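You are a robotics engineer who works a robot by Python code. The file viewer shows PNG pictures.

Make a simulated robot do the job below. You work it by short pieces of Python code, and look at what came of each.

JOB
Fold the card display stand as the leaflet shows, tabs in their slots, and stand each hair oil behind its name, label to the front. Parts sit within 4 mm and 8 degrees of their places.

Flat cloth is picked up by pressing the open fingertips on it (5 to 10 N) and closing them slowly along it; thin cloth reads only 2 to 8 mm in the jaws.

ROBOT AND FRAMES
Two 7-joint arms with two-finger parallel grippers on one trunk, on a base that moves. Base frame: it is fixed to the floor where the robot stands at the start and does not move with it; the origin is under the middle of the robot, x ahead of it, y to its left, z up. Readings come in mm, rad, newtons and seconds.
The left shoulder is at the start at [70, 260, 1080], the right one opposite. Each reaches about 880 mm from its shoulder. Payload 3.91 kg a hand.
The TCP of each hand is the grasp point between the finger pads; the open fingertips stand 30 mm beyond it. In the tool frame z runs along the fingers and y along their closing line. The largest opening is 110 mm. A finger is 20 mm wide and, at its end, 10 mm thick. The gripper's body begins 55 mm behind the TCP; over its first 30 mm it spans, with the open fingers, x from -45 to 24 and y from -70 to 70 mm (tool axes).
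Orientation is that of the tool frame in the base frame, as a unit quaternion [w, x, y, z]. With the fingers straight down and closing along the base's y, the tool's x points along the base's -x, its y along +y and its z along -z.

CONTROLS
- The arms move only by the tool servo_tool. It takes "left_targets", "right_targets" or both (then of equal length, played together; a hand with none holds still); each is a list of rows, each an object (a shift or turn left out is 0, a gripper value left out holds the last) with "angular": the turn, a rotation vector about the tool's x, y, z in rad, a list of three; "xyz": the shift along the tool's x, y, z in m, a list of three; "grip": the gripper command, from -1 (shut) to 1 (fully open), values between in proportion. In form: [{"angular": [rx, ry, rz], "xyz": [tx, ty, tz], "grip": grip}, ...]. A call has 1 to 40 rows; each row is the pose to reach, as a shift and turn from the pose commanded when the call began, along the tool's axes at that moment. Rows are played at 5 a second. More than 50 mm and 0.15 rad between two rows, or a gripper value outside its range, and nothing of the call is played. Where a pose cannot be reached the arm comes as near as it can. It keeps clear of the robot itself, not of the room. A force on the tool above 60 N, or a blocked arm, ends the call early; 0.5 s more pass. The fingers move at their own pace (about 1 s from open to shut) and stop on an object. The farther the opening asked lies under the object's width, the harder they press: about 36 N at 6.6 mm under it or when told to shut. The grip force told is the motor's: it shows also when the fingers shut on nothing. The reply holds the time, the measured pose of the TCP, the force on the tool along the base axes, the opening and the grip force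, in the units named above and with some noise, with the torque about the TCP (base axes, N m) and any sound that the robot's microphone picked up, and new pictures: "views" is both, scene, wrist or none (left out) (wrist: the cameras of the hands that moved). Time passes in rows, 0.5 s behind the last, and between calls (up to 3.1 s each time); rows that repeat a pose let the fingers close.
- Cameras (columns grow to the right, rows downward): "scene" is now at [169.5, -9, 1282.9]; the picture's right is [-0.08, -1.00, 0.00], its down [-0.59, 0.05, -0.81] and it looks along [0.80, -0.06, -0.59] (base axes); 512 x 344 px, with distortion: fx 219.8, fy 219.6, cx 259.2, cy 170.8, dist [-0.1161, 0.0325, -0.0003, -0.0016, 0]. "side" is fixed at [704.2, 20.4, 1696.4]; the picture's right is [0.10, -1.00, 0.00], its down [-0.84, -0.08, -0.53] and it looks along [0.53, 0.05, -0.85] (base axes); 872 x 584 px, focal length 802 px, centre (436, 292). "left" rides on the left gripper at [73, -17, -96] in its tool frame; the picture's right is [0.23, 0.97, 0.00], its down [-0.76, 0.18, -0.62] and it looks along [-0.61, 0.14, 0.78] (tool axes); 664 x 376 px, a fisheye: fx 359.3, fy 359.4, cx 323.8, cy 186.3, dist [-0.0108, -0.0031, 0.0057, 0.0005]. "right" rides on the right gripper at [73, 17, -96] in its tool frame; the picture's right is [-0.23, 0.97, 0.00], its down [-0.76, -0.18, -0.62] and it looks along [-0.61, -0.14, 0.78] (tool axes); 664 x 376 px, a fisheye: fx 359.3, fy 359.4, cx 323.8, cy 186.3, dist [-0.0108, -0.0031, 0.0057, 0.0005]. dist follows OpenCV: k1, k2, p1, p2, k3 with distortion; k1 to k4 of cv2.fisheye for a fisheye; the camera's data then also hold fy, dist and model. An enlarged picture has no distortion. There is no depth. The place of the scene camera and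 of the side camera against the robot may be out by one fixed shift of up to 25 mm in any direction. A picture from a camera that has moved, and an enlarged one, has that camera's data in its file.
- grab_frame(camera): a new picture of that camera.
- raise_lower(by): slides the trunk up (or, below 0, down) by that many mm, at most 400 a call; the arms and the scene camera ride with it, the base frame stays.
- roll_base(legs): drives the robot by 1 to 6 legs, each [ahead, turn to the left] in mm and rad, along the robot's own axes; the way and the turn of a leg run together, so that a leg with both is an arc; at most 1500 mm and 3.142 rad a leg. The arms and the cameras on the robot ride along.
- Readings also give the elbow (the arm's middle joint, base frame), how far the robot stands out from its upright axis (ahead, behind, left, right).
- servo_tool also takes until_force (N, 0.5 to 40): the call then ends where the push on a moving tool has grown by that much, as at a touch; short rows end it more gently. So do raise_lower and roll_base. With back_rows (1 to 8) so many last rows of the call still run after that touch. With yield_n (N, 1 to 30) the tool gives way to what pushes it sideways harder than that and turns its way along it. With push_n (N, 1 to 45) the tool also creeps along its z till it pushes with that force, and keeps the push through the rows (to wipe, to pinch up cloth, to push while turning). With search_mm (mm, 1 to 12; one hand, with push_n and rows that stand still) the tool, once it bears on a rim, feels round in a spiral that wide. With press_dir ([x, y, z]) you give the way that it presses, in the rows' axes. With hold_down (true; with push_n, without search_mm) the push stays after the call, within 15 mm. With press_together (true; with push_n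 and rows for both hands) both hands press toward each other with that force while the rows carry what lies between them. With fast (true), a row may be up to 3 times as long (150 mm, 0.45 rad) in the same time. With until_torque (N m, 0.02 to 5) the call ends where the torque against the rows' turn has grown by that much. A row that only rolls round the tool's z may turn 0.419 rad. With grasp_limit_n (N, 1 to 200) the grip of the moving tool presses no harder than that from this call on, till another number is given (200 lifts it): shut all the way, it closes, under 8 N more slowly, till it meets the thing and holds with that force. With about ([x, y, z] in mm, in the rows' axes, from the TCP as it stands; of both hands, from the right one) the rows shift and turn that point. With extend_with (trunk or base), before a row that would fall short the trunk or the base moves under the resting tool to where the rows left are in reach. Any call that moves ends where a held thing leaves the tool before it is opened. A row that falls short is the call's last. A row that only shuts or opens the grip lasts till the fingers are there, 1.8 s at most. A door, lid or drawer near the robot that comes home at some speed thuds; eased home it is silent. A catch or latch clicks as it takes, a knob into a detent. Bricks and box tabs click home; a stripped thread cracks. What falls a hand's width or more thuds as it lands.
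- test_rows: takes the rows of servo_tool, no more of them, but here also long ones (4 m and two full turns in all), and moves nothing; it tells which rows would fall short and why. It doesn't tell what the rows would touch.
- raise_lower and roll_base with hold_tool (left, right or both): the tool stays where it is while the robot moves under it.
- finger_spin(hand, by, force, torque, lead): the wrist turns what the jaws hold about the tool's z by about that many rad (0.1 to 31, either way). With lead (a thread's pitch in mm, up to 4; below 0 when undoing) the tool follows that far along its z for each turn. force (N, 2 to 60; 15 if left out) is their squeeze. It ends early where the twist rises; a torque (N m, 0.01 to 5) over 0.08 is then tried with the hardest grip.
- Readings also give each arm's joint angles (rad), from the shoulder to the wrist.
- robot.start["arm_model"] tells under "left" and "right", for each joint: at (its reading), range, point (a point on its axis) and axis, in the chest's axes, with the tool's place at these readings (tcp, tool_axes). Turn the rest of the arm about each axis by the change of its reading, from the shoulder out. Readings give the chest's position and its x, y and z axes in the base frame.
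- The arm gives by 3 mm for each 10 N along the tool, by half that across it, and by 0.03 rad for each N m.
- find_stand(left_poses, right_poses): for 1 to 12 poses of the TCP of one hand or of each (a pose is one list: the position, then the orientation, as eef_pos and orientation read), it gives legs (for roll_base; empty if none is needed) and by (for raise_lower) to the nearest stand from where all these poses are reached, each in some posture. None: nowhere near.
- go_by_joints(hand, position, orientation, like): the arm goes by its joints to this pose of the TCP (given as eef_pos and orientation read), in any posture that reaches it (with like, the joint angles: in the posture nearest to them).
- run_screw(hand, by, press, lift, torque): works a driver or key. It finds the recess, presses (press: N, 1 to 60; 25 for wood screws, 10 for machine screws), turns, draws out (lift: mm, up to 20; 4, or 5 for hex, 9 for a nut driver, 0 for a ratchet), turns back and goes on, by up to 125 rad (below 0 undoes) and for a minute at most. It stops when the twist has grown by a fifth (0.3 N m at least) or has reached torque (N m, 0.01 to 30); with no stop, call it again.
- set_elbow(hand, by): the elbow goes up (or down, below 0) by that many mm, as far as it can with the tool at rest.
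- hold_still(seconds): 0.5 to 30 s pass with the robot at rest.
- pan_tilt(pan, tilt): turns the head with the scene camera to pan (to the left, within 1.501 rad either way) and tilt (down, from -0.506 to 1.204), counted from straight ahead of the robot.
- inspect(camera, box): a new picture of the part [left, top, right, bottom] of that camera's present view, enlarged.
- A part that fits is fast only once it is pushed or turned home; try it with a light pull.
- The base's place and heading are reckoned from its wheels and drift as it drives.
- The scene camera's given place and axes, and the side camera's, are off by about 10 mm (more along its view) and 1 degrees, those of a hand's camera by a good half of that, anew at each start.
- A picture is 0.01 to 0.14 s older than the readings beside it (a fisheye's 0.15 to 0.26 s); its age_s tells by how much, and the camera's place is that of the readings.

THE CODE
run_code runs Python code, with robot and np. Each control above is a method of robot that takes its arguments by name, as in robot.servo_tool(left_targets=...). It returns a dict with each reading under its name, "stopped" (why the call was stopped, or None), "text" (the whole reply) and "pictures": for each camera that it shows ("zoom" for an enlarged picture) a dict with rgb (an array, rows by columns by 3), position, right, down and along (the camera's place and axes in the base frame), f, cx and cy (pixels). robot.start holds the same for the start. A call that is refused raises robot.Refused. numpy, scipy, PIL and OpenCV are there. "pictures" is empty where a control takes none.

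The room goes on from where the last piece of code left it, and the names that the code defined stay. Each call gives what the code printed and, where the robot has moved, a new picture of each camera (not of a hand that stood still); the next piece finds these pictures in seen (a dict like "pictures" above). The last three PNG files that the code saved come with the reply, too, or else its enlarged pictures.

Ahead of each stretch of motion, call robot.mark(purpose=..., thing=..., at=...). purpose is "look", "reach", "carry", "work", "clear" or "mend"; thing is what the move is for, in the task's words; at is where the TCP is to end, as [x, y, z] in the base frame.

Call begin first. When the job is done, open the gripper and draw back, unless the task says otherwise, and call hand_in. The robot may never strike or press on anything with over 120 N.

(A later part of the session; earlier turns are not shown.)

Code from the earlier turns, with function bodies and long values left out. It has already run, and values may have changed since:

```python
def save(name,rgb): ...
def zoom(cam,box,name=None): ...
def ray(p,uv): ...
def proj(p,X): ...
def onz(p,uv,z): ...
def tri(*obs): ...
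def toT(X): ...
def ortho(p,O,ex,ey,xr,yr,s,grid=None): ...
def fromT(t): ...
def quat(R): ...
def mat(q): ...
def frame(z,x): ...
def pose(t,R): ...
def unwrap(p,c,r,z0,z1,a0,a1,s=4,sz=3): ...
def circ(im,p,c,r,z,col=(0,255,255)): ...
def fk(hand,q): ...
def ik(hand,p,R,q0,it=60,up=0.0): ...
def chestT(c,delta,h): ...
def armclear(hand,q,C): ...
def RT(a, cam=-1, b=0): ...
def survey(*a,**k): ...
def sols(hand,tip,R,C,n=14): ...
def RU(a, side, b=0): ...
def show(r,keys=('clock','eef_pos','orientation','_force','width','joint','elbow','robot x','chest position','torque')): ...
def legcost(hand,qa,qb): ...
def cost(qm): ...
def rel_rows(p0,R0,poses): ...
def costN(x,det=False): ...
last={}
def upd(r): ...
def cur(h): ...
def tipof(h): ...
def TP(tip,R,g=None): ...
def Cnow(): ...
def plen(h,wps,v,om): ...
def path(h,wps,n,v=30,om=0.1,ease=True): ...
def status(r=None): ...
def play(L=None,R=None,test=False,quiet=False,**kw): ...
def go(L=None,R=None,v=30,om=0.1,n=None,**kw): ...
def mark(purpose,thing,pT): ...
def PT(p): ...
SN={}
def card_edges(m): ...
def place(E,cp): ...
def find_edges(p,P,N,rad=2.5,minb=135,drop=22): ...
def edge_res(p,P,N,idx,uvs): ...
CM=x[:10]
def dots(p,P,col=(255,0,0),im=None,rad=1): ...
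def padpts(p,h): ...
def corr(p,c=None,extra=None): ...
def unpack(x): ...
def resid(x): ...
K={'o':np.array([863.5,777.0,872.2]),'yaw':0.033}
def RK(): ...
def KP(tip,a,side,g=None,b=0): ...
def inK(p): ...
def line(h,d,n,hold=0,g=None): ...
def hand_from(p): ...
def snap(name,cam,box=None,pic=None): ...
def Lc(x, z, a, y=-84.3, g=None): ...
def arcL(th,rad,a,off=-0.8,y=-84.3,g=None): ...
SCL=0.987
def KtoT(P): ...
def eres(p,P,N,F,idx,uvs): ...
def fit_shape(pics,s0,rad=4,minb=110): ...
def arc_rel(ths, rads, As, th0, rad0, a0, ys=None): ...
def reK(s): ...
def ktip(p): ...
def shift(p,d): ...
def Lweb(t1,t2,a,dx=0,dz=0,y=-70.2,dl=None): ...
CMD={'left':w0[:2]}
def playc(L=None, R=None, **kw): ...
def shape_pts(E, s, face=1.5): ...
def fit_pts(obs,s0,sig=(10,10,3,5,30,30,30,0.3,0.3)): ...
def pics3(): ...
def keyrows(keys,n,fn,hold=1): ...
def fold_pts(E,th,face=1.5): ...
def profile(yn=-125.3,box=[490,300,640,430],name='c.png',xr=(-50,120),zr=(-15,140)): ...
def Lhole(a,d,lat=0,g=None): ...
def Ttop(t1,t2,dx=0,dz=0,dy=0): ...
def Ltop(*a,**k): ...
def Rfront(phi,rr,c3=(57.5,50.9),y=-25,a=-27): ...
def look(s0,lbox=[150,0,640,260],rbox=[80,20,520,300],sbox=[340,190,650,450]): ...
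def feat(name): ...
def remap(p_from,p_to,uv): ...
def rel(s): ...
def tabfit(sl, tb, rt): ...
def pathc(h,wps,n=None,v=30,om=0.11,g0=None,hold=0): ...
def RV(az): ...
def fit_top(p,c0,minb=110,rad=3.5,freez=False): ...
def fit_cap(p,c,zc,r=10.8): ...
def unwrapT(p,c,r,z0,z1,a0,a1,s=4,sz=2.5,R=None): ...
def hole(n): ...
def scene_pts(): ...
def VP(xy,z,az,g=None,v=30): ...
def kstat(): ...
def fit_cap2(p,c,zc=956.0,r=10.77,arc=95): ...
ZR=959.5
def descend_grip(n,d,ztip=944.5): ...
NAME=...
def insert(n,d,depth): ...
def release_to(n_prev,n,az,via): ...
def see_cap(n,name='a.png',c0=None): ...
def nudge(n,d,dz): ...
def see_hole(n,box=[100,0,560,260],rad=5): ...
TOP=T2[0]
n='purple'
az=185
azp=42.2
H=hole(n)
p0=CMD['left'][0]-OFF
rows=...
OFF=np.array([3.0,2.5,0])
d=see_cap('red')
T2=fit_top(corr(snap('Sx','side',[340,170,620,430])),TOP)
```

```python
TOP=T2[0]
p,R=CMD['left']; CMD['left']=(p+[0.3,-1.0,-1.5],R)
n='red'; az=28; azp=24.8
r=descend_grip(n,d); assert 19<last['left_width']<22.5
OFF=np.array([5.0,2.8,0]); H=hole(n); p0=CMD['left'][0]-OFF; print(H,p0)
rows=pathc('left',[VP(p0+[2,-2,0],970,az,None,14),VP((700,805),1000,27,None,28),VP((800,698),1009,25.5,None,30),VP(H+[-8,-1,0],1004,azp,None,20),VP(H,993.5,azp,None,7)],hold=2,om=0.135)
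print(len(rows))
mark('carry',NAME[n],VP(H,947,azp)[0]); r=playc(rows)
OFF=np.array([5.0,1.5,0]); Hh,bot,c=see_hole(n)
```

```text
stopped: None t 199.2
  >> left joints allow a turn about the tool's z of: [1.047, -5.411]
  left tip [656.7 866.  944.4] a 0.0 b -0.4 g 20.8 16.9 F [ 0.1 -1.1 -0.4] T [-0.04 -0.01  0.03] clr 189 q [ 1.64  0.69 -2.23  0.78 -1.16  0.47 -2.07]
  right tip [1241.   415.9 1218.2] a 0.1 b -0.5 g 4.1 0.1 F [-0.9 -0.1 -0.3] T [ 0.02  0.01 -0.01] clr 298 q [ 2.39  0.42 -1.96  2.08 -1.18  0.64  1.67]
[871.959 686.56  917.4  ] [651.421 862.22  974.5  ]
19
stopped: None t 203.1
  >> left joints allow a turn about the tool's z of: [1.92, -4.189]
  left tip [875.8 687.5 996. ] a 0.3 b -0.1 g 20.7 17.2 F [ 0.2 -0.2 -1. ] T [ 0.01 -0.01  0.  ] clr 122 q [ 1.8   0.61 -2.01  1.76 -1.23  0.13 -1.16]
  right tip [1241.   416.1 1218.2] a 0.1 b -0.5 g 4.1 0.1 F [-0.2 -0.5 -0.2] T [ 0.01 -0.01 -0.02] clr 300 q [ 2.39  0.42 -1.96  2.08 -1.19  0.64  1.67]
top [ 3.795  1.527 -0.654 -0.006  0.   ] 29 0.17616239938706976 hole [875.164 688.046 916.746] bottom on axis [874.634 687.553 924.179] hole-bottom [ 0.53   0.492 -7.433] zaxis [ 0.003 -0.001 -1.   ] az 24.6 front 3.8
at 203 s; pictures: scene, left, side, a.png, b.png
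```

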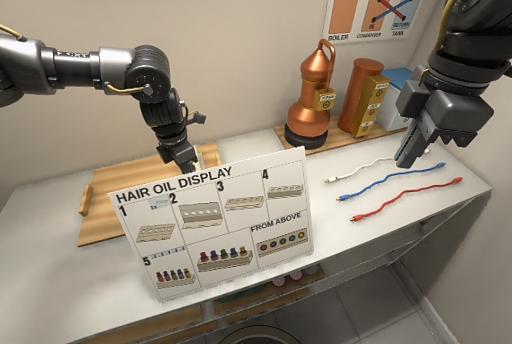

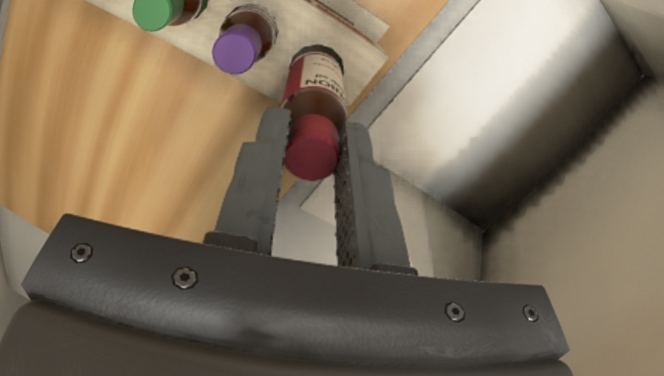

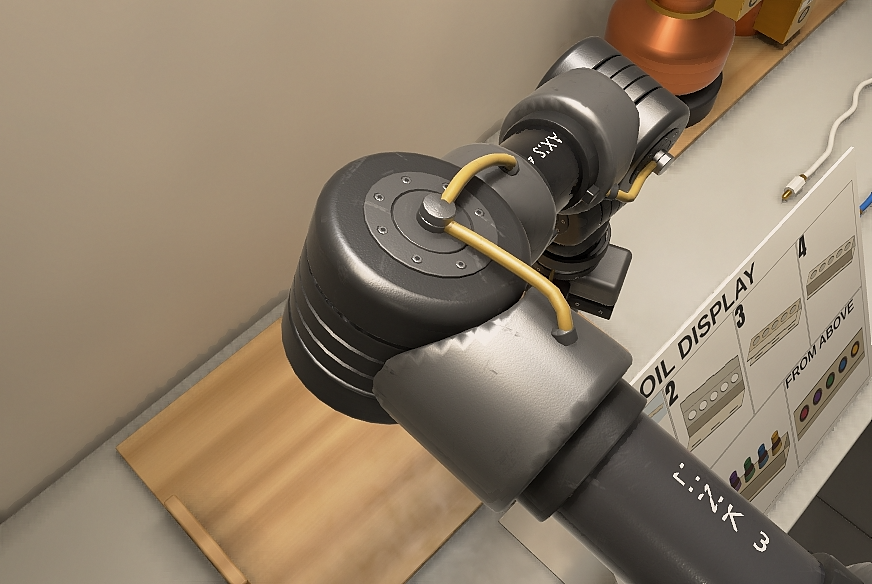

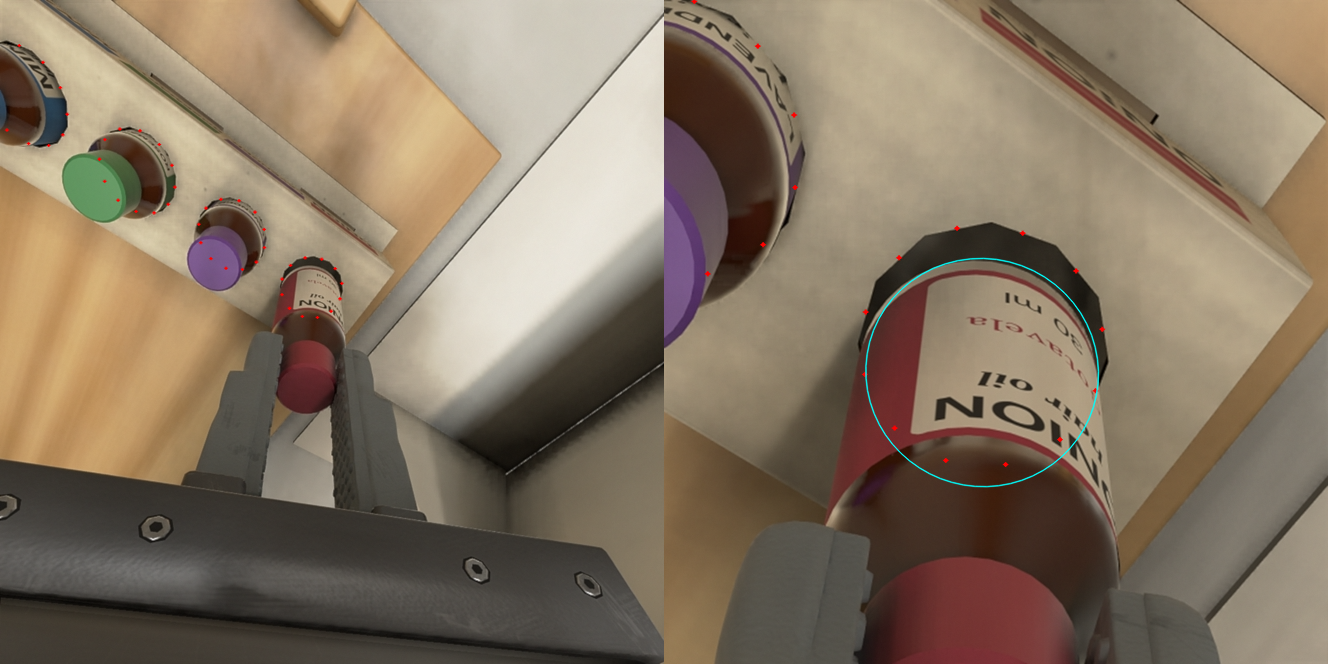

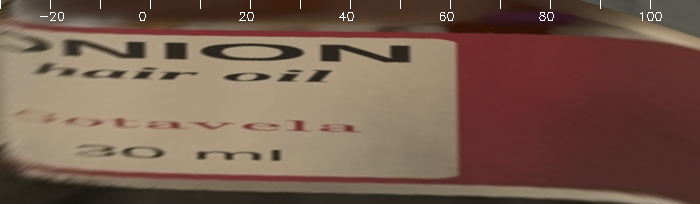

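```python
r=insert('red',(0.6,0.1),48.8)
Hh,bot,c=see_hole('red')
```

```text
stopped: stopped in row 16 (left hand): the force on the tool changed by as much as was asked; the commanded pose now lies on the row's line, as far along as the tool got t 206.8
  >> left joints allow a turn about the tool's z of: [1.92, -4.189]
  >> stopped in row 16 (left hand): the force on the tool changed by as much as was asked; the commanded pose now lies on the row's line, as far along as the tool got
  left tip [877.  687.4 946.4] a 0.2 b -0.1 g 20.7 17.3 F [-0.5  0.5  1.1] T [-0.04  0.    0.02] clr 121 q [ 1.7   0.6  -2.03  1.71 -1.18  0.06 -1.19]
  right tip [1241.1  415.9 1218.1] a 0.1 b -0.5 g 4.1 0.0 F [0.2 0.5 0.7] T [-0.03  0.01  0.04] clr 300 q [ 2.39  0.42 -1.96  2.08 -1.19  0.64  1.67]
top [ 5.036  1.451 -2.372 -0.008  0.   ] 20 0.15682131056677914 hole [876.262 687.96  915.028] bottom on axis [876.701 688.252 874.626] hole-bottom [-0.439 -0.292 40.403] zaxis [ 0.004 -0.002 -1.   ] az 24.6 front 3.7
at 207 s; pictures: scene, left, side, a.png, b.png
```

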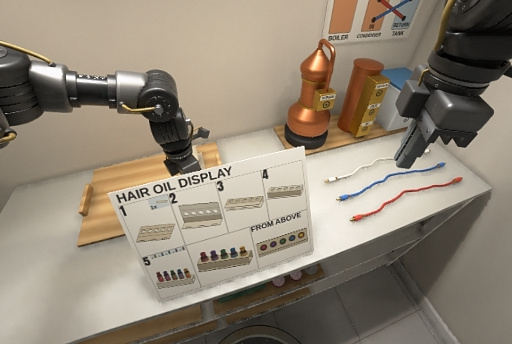

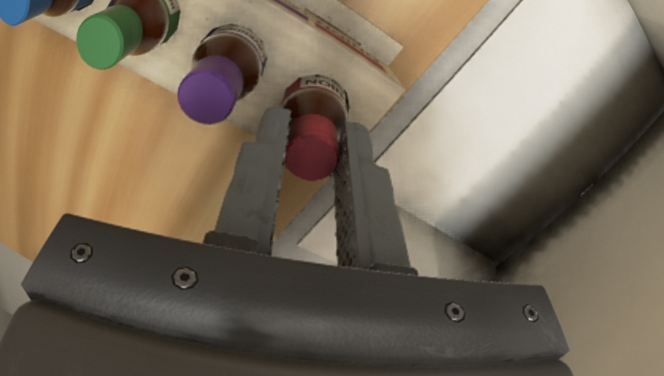

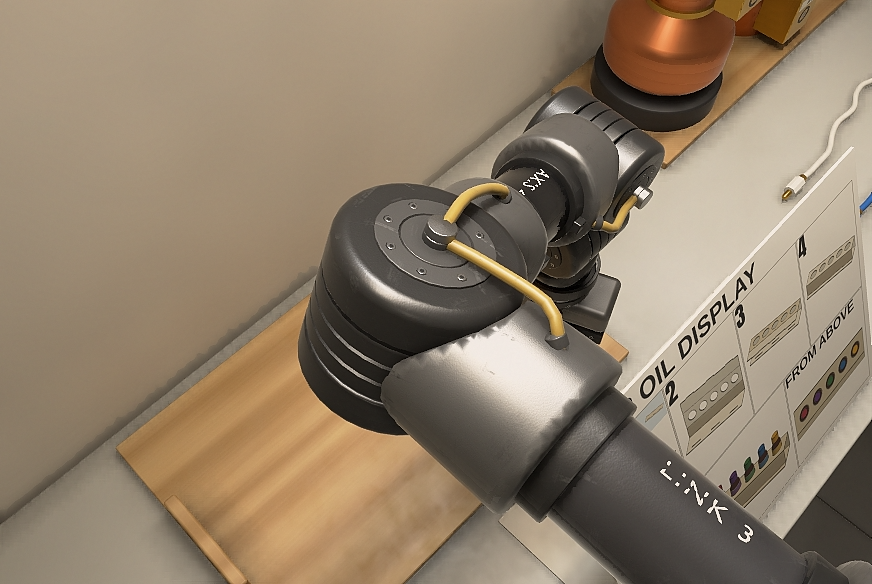

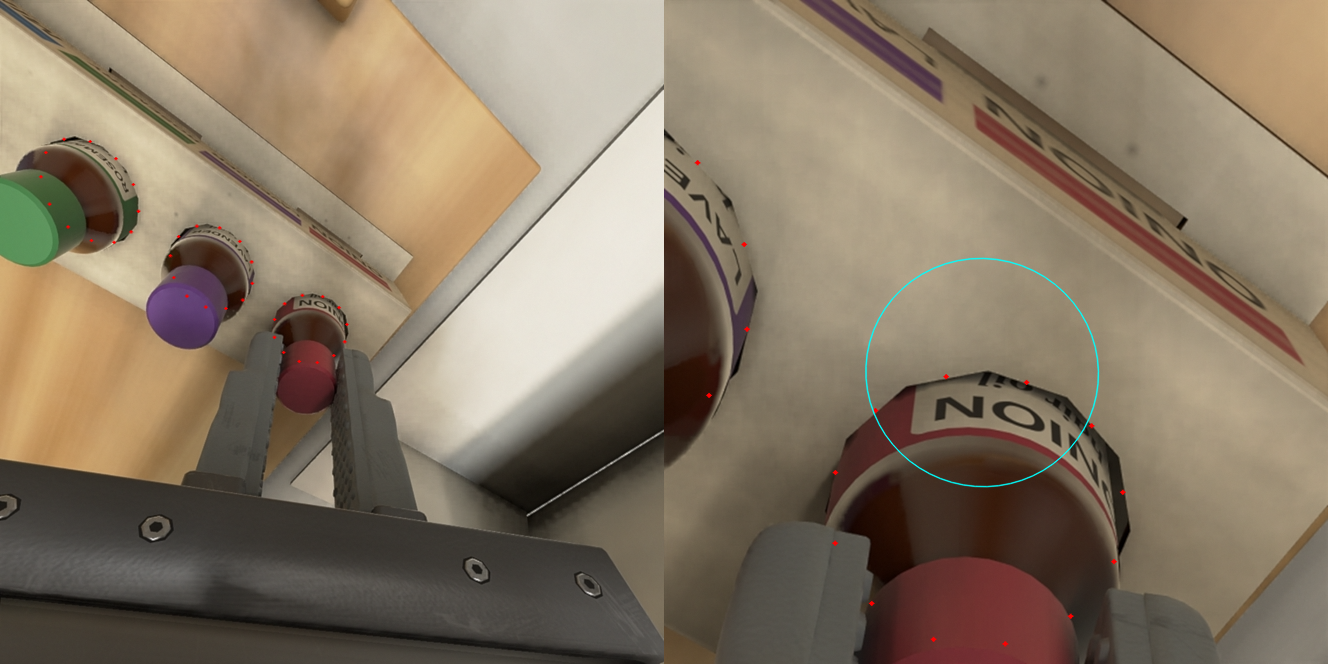

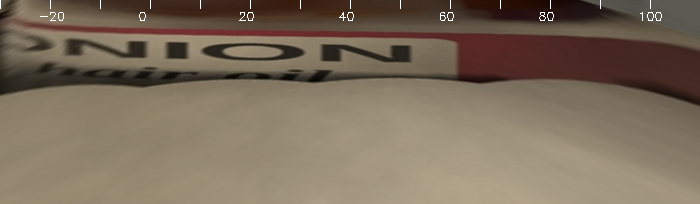

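```python
p0,R=CMD['left']; OFF=np.array([0,0,0.])
end=VP((610,700),1090,24.8,100,32)
mark('clear',NAME['red'],end[0])
playc([(p0,R,31),(p0+[0,0,5],R,None),(p0+[0,0,15],R,None),(p0+[0,0,30],R,None)])
rows=pathc('left',[VP((855,692),1015,24.8,45,22),VP((760,700),1065,24.8,85,30),end])
pr,Rr=CMD['right']
r=playc(rows,[(pr,Rr,100)]*len(rows))
```

```text
stopped: None t 208.5
  >> left joints allow a turn about the tool's z of: [1.92, -4.189]
  left tip [875.5 686.9 976.7] a 0.2 b -0.1 g 31.0 0.0 F [0.4 0.  0.3] T [0.01 0.01 0.02] clr 120 q [ 1.76  0.61 -2.    1.74 -1.22  0.1  -1.18]
  right tip [1241.   415.6 1218.3] a 0.1 b -0.5 g 4.1 0.1 F [-0.6  0.   1.1] T [-0.01 -0.02  0.  ] clr 300 q [ 2.39  0.42 -1.96  2.08 -1.19  0.64  1.67]
stopped: None t 211.5
  >> left joints allow a turn about the tool's z of: [1.222, -4.712]
  >> right joints allow a turn about the tool's z of: [1.222, -4.712]
  left tip [ 608.5  697.8 1092.2] a 0.5 b -0.4 g 99.2 0.1 F [ 0.1 -0.1  0.3] T [-0.03  0.04  0.03] clr 216 q [ 2.33  1.17 -2.33  1.81 -1.46  0.26 -1.75]
  right tip [1241.1  416.1 1218. ] a 0.1 b -0.5 g 99.6 0.1 F [-0.2 -0.2  0.7] T [ 0.01 -0.01  0.01] clr 298 q [ 2.39  0.42 -1.96  2.08 -1.18  0.64  1.67]
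at 212 s; pictures: scene, right, left, side
```

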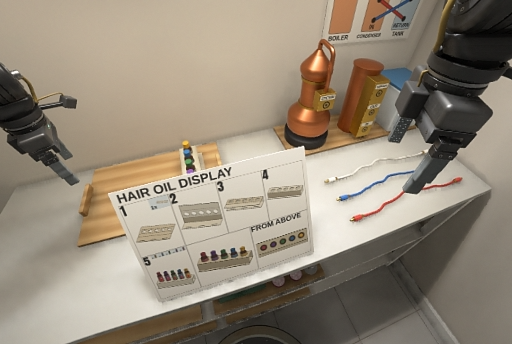

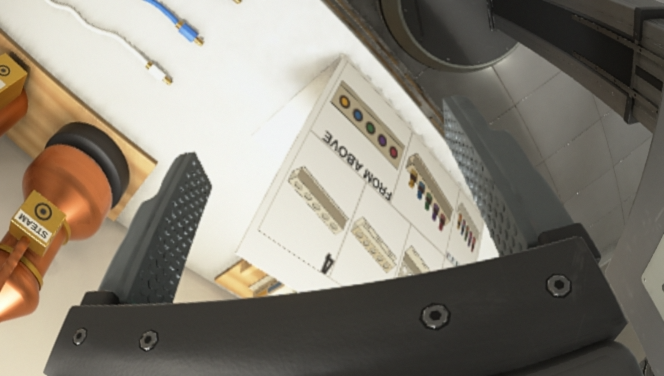

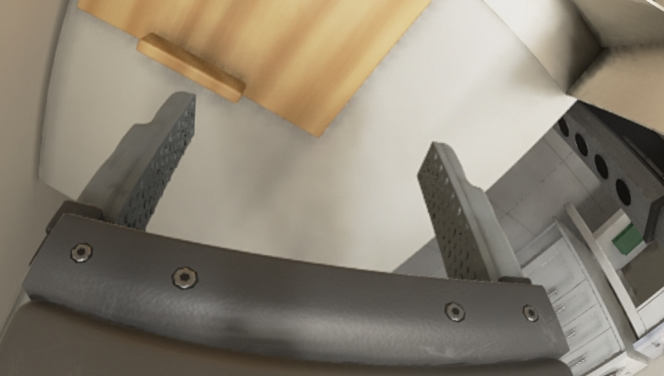

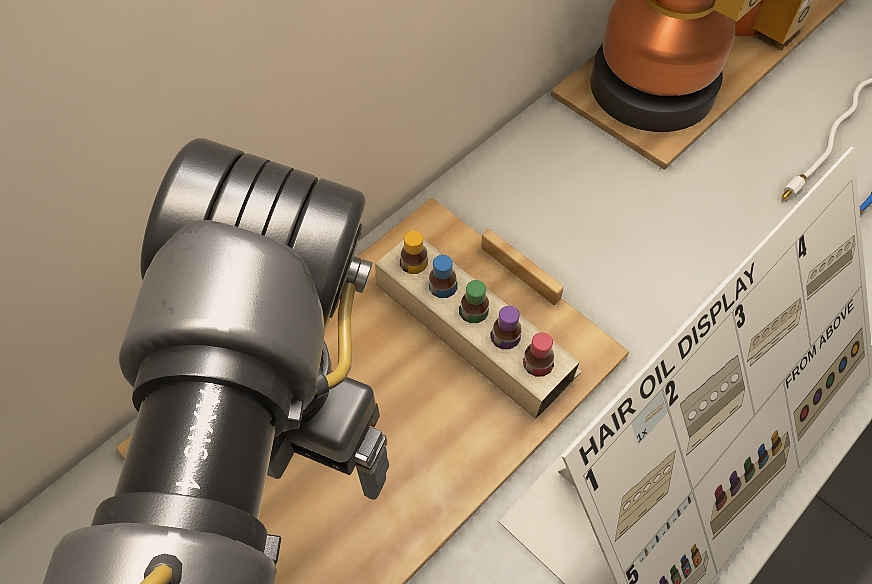

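```python
p=corr(snap('Sx','side',[360,210,600,425]))
T2=fit_top(p,TOP); print(T2); TOP=T2[0]
ims=[]
for n in ['red','purple','green','blue','yellow']:
    H=hole(n)
    try:
        cc,r_,e=fit_cap2(p,H[:2],ZR,10.7); print(n,'cap-hole',cc-H[:2],'r %.2f e %.2f'%(r_,e))
    except Exception as ex: print(n,ex); cc=H[:2]
    ims.append(unwrapT(p,cc,15.6,905,940,160,300))
save('a.png',np.array(p['rgb'])); save('b.png',np.vstack(ims))
print(K)
q=snap('L','side',[560,140,872,584]); save('c.png',np.array(q['rgb']))
```

```text
(array([865.092, 780.397, 917.4  ,   0.073,   0.987]), 45, np.float64(0.3128858053393404))
red cap-hole [1.754 2.278] r 10.68 e 0.07
purple cap-hole [2.559 1.115] r 10.64 e 0.08
green cap-hole [2.253 0.989] r 10.55 e 0.04
blue cap-hole [1.479 2.424] r 10.55 e 0.06
yellow cap-hole [2.586 1.949] r 10.77 e 0.08
{'o': array([835.613, 777.587, 873.6  ]), 'yaw': np.float64(0.0799417804882711)}
at 212 s; pictures: a.png, b.png, c.png
```

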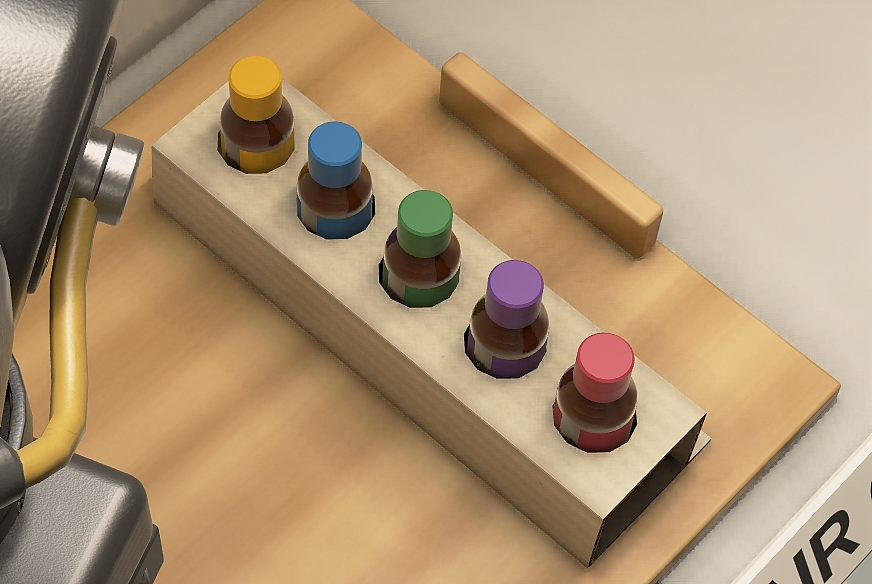

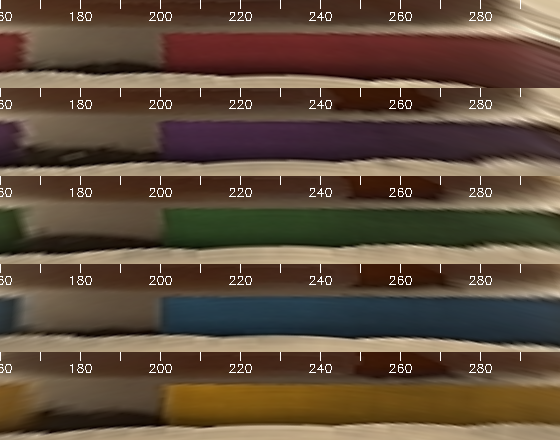

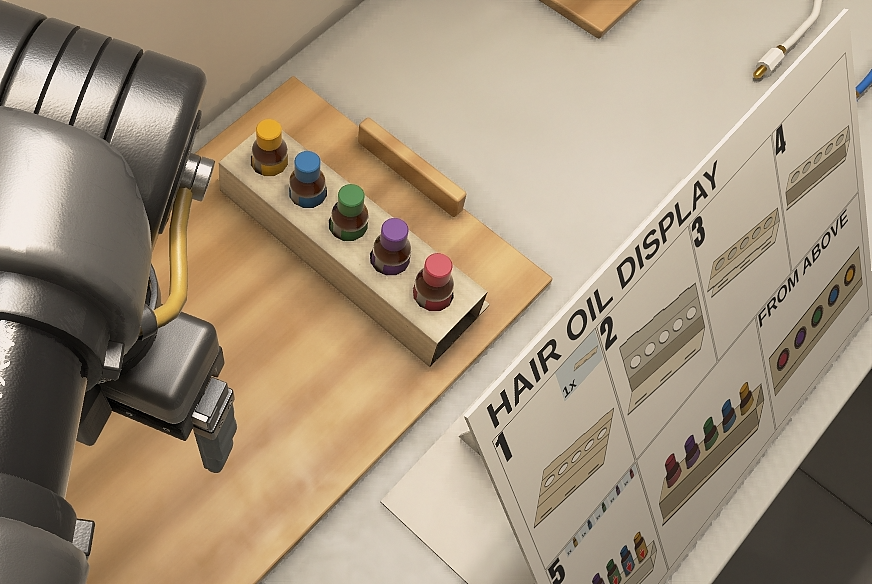

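```python
print(CM,SCL)
yaw=TOP[3]; K['yaw']=yaw
print('top centre in K', RK().T@(TOP[:3]-K['o']))
yc=(RK().T@(TOP[:3]-K['o']))[1]
K['o']=K['o']+RK()[:,1]*yc
profile(-CM[2]*SCL,box=[500,330,620,425],xr=(-20,100),zr=(-15,60))
p=corr(snap('x','side',[505,325,605,425])); save('a.png',np.array(p['rgb']))
```

```text
[-72.462 153.598 126.879  47.674  16.586 -75.492 135.203 139.765  86.263  19.181] 0.987
top centre in K [29.606  0.655 43.8  ]
at 212 s; pictures: c.png, a.png
```

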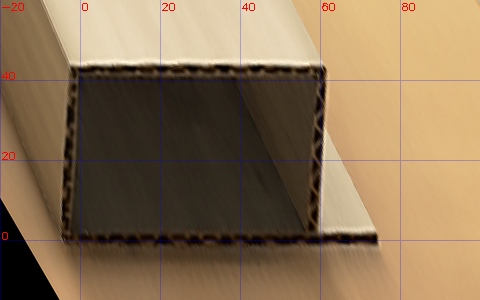

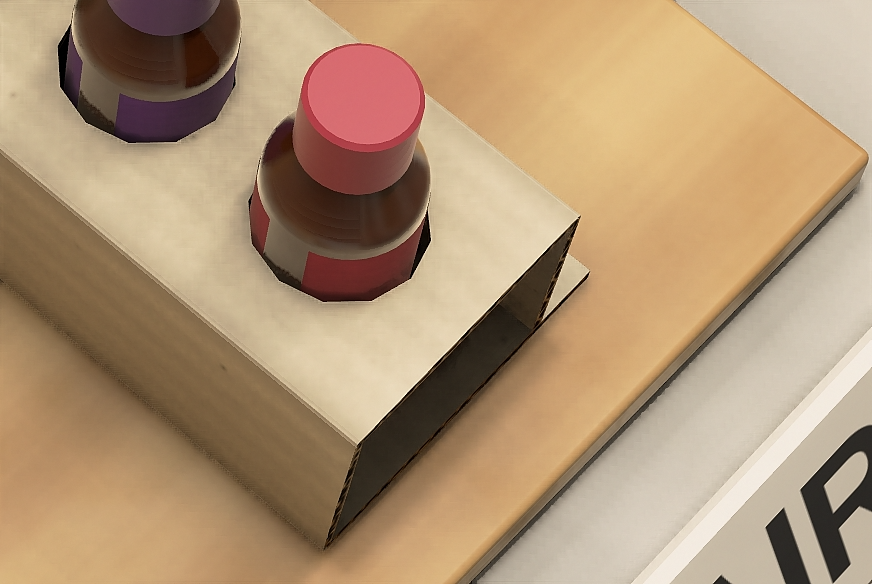

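```python
ph=corr(SN['hole'])
yawh=np.radians(3.75); ex=np.array([np.cos(yawh),np.sin(yawh),0]); ey=np.array([-ex[1],ex[0],0])
O=np.r_[c[:2],0]
dz=c[2]-917.0
print('cam',[(np.array(ph['position'])-O)@ex,(np.array(ph['position'])-O)@ey,ph['position'][2]], dz)
a=ortho(ph,O+[0,0,875.2+dz],ex,ey,(20,60),(-135,0),6,10)
b=ortho(ph,O+[0,0,917.0+dz],ex,ey,(-45,45),(-135,0),6,10)
d_=ortho(ph,O+[0,0,962.5+dz],ex,ey,(-25,25),(-120,15),6,10)
save('a.png',np.hstack([a,b,d_]))
ps=corr(SN['Sx'])
exs=RK()[:,0]; eys=RK()[:,1]
for z in (961.5,962.5,963.5):
  for n in ['red','purple','green','blue','yellow']:
    H=hole(n); cc,r_,e=fit_cap2(ps,H[:2],z,10.7); v=np.r_[cc-H[:2],0]; print(z,n,'side: fwd %.2f along %.2f r %.2f'%(v@exs,v@eys,r_))
print(list(SN.keys()))
```

```text
cam [np.float64(65.62556208374262), np.float64(-53.68480267086464), np.float64(1075.1792290674662)] -1.9715485902513592
961.5 red side: fwd 0.92 along 1.61 r 10.65
961.5 purple side: fwd 1.63 along 0.25 r 10.61
961.5 green side: fwd 1.32 along 0.03 r 10.52
961.5 blue side: fwd 0.67 along 1.39 r 10.51
961.5 yellow side: fwd 1.72 along 0.69 r 10.75
962.5 red side: fwd 0.42 along 1.34 r 10.63
962.5 purple side: fwd 1.13 along -0.07 r 10.60
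962.5 green side: fwd 0.83 along -0.37 r 10.50
962.5 blue side: fwd 0.16 along 0.91 r 10.51
962.5 yellow side: fwd 1.23 along 0.17 r 10.72
963.5 red side: fwd -0.08 along 1.06 r 10.63
963.5 purple side: fwd 0.63 along -0.41 r 10.58
963.5 green side: fwd 0.33 along -0.77 r 10.49
963.5 blue side: fwd -0.33 along 0.45 r 10.49
963.5 yellow side: fwd 0.73 along -0.36 r 10.71
['L0', 'R0', 'S0r', 'S0l', 'L1', 'R1', 'S1r', 'L2', 'R2', 'S2r', 'H2', 'SC', 'L3', 'R3', 'L4', 'R4', 'Sx', 'x', 'H', 'Lf', 'Lz', 'Rz', 'y', 'z', 'preL', 'postL', 'cap', 'cap2', 'held', 'hole', 'hole2', 'tmp', 'L']
at 212 s; pictures: a.png
```

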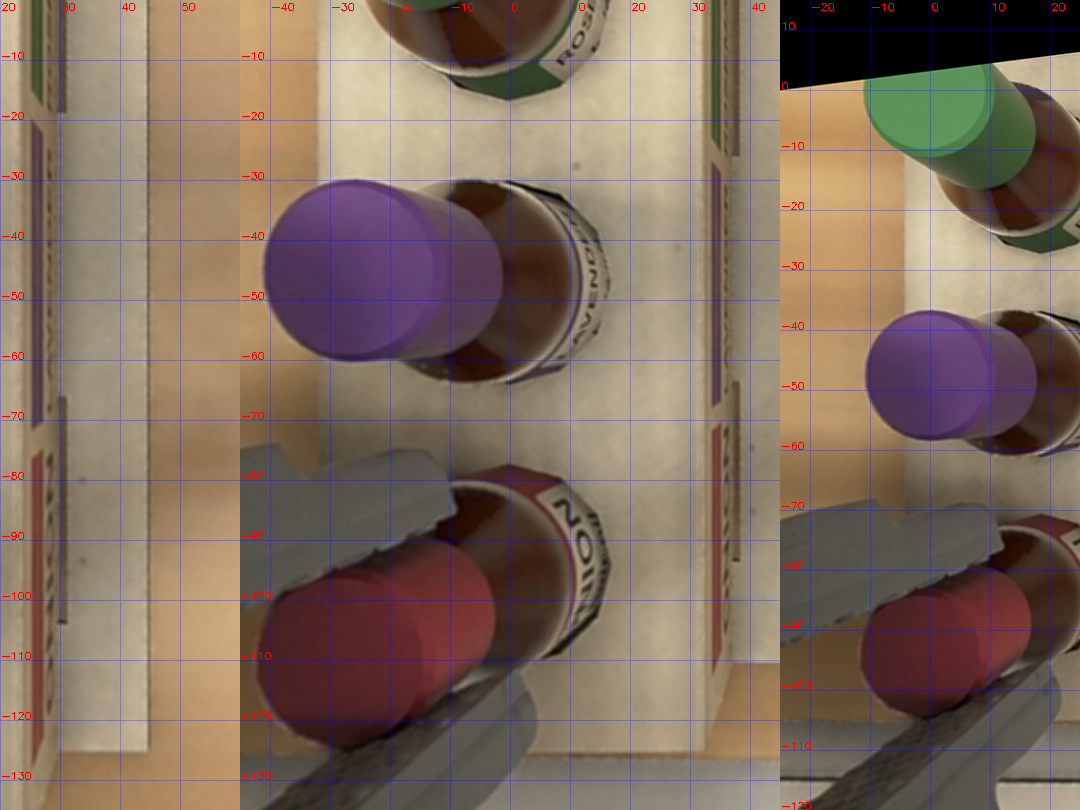

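Request:
hand_in()

```text
Handed in.
```

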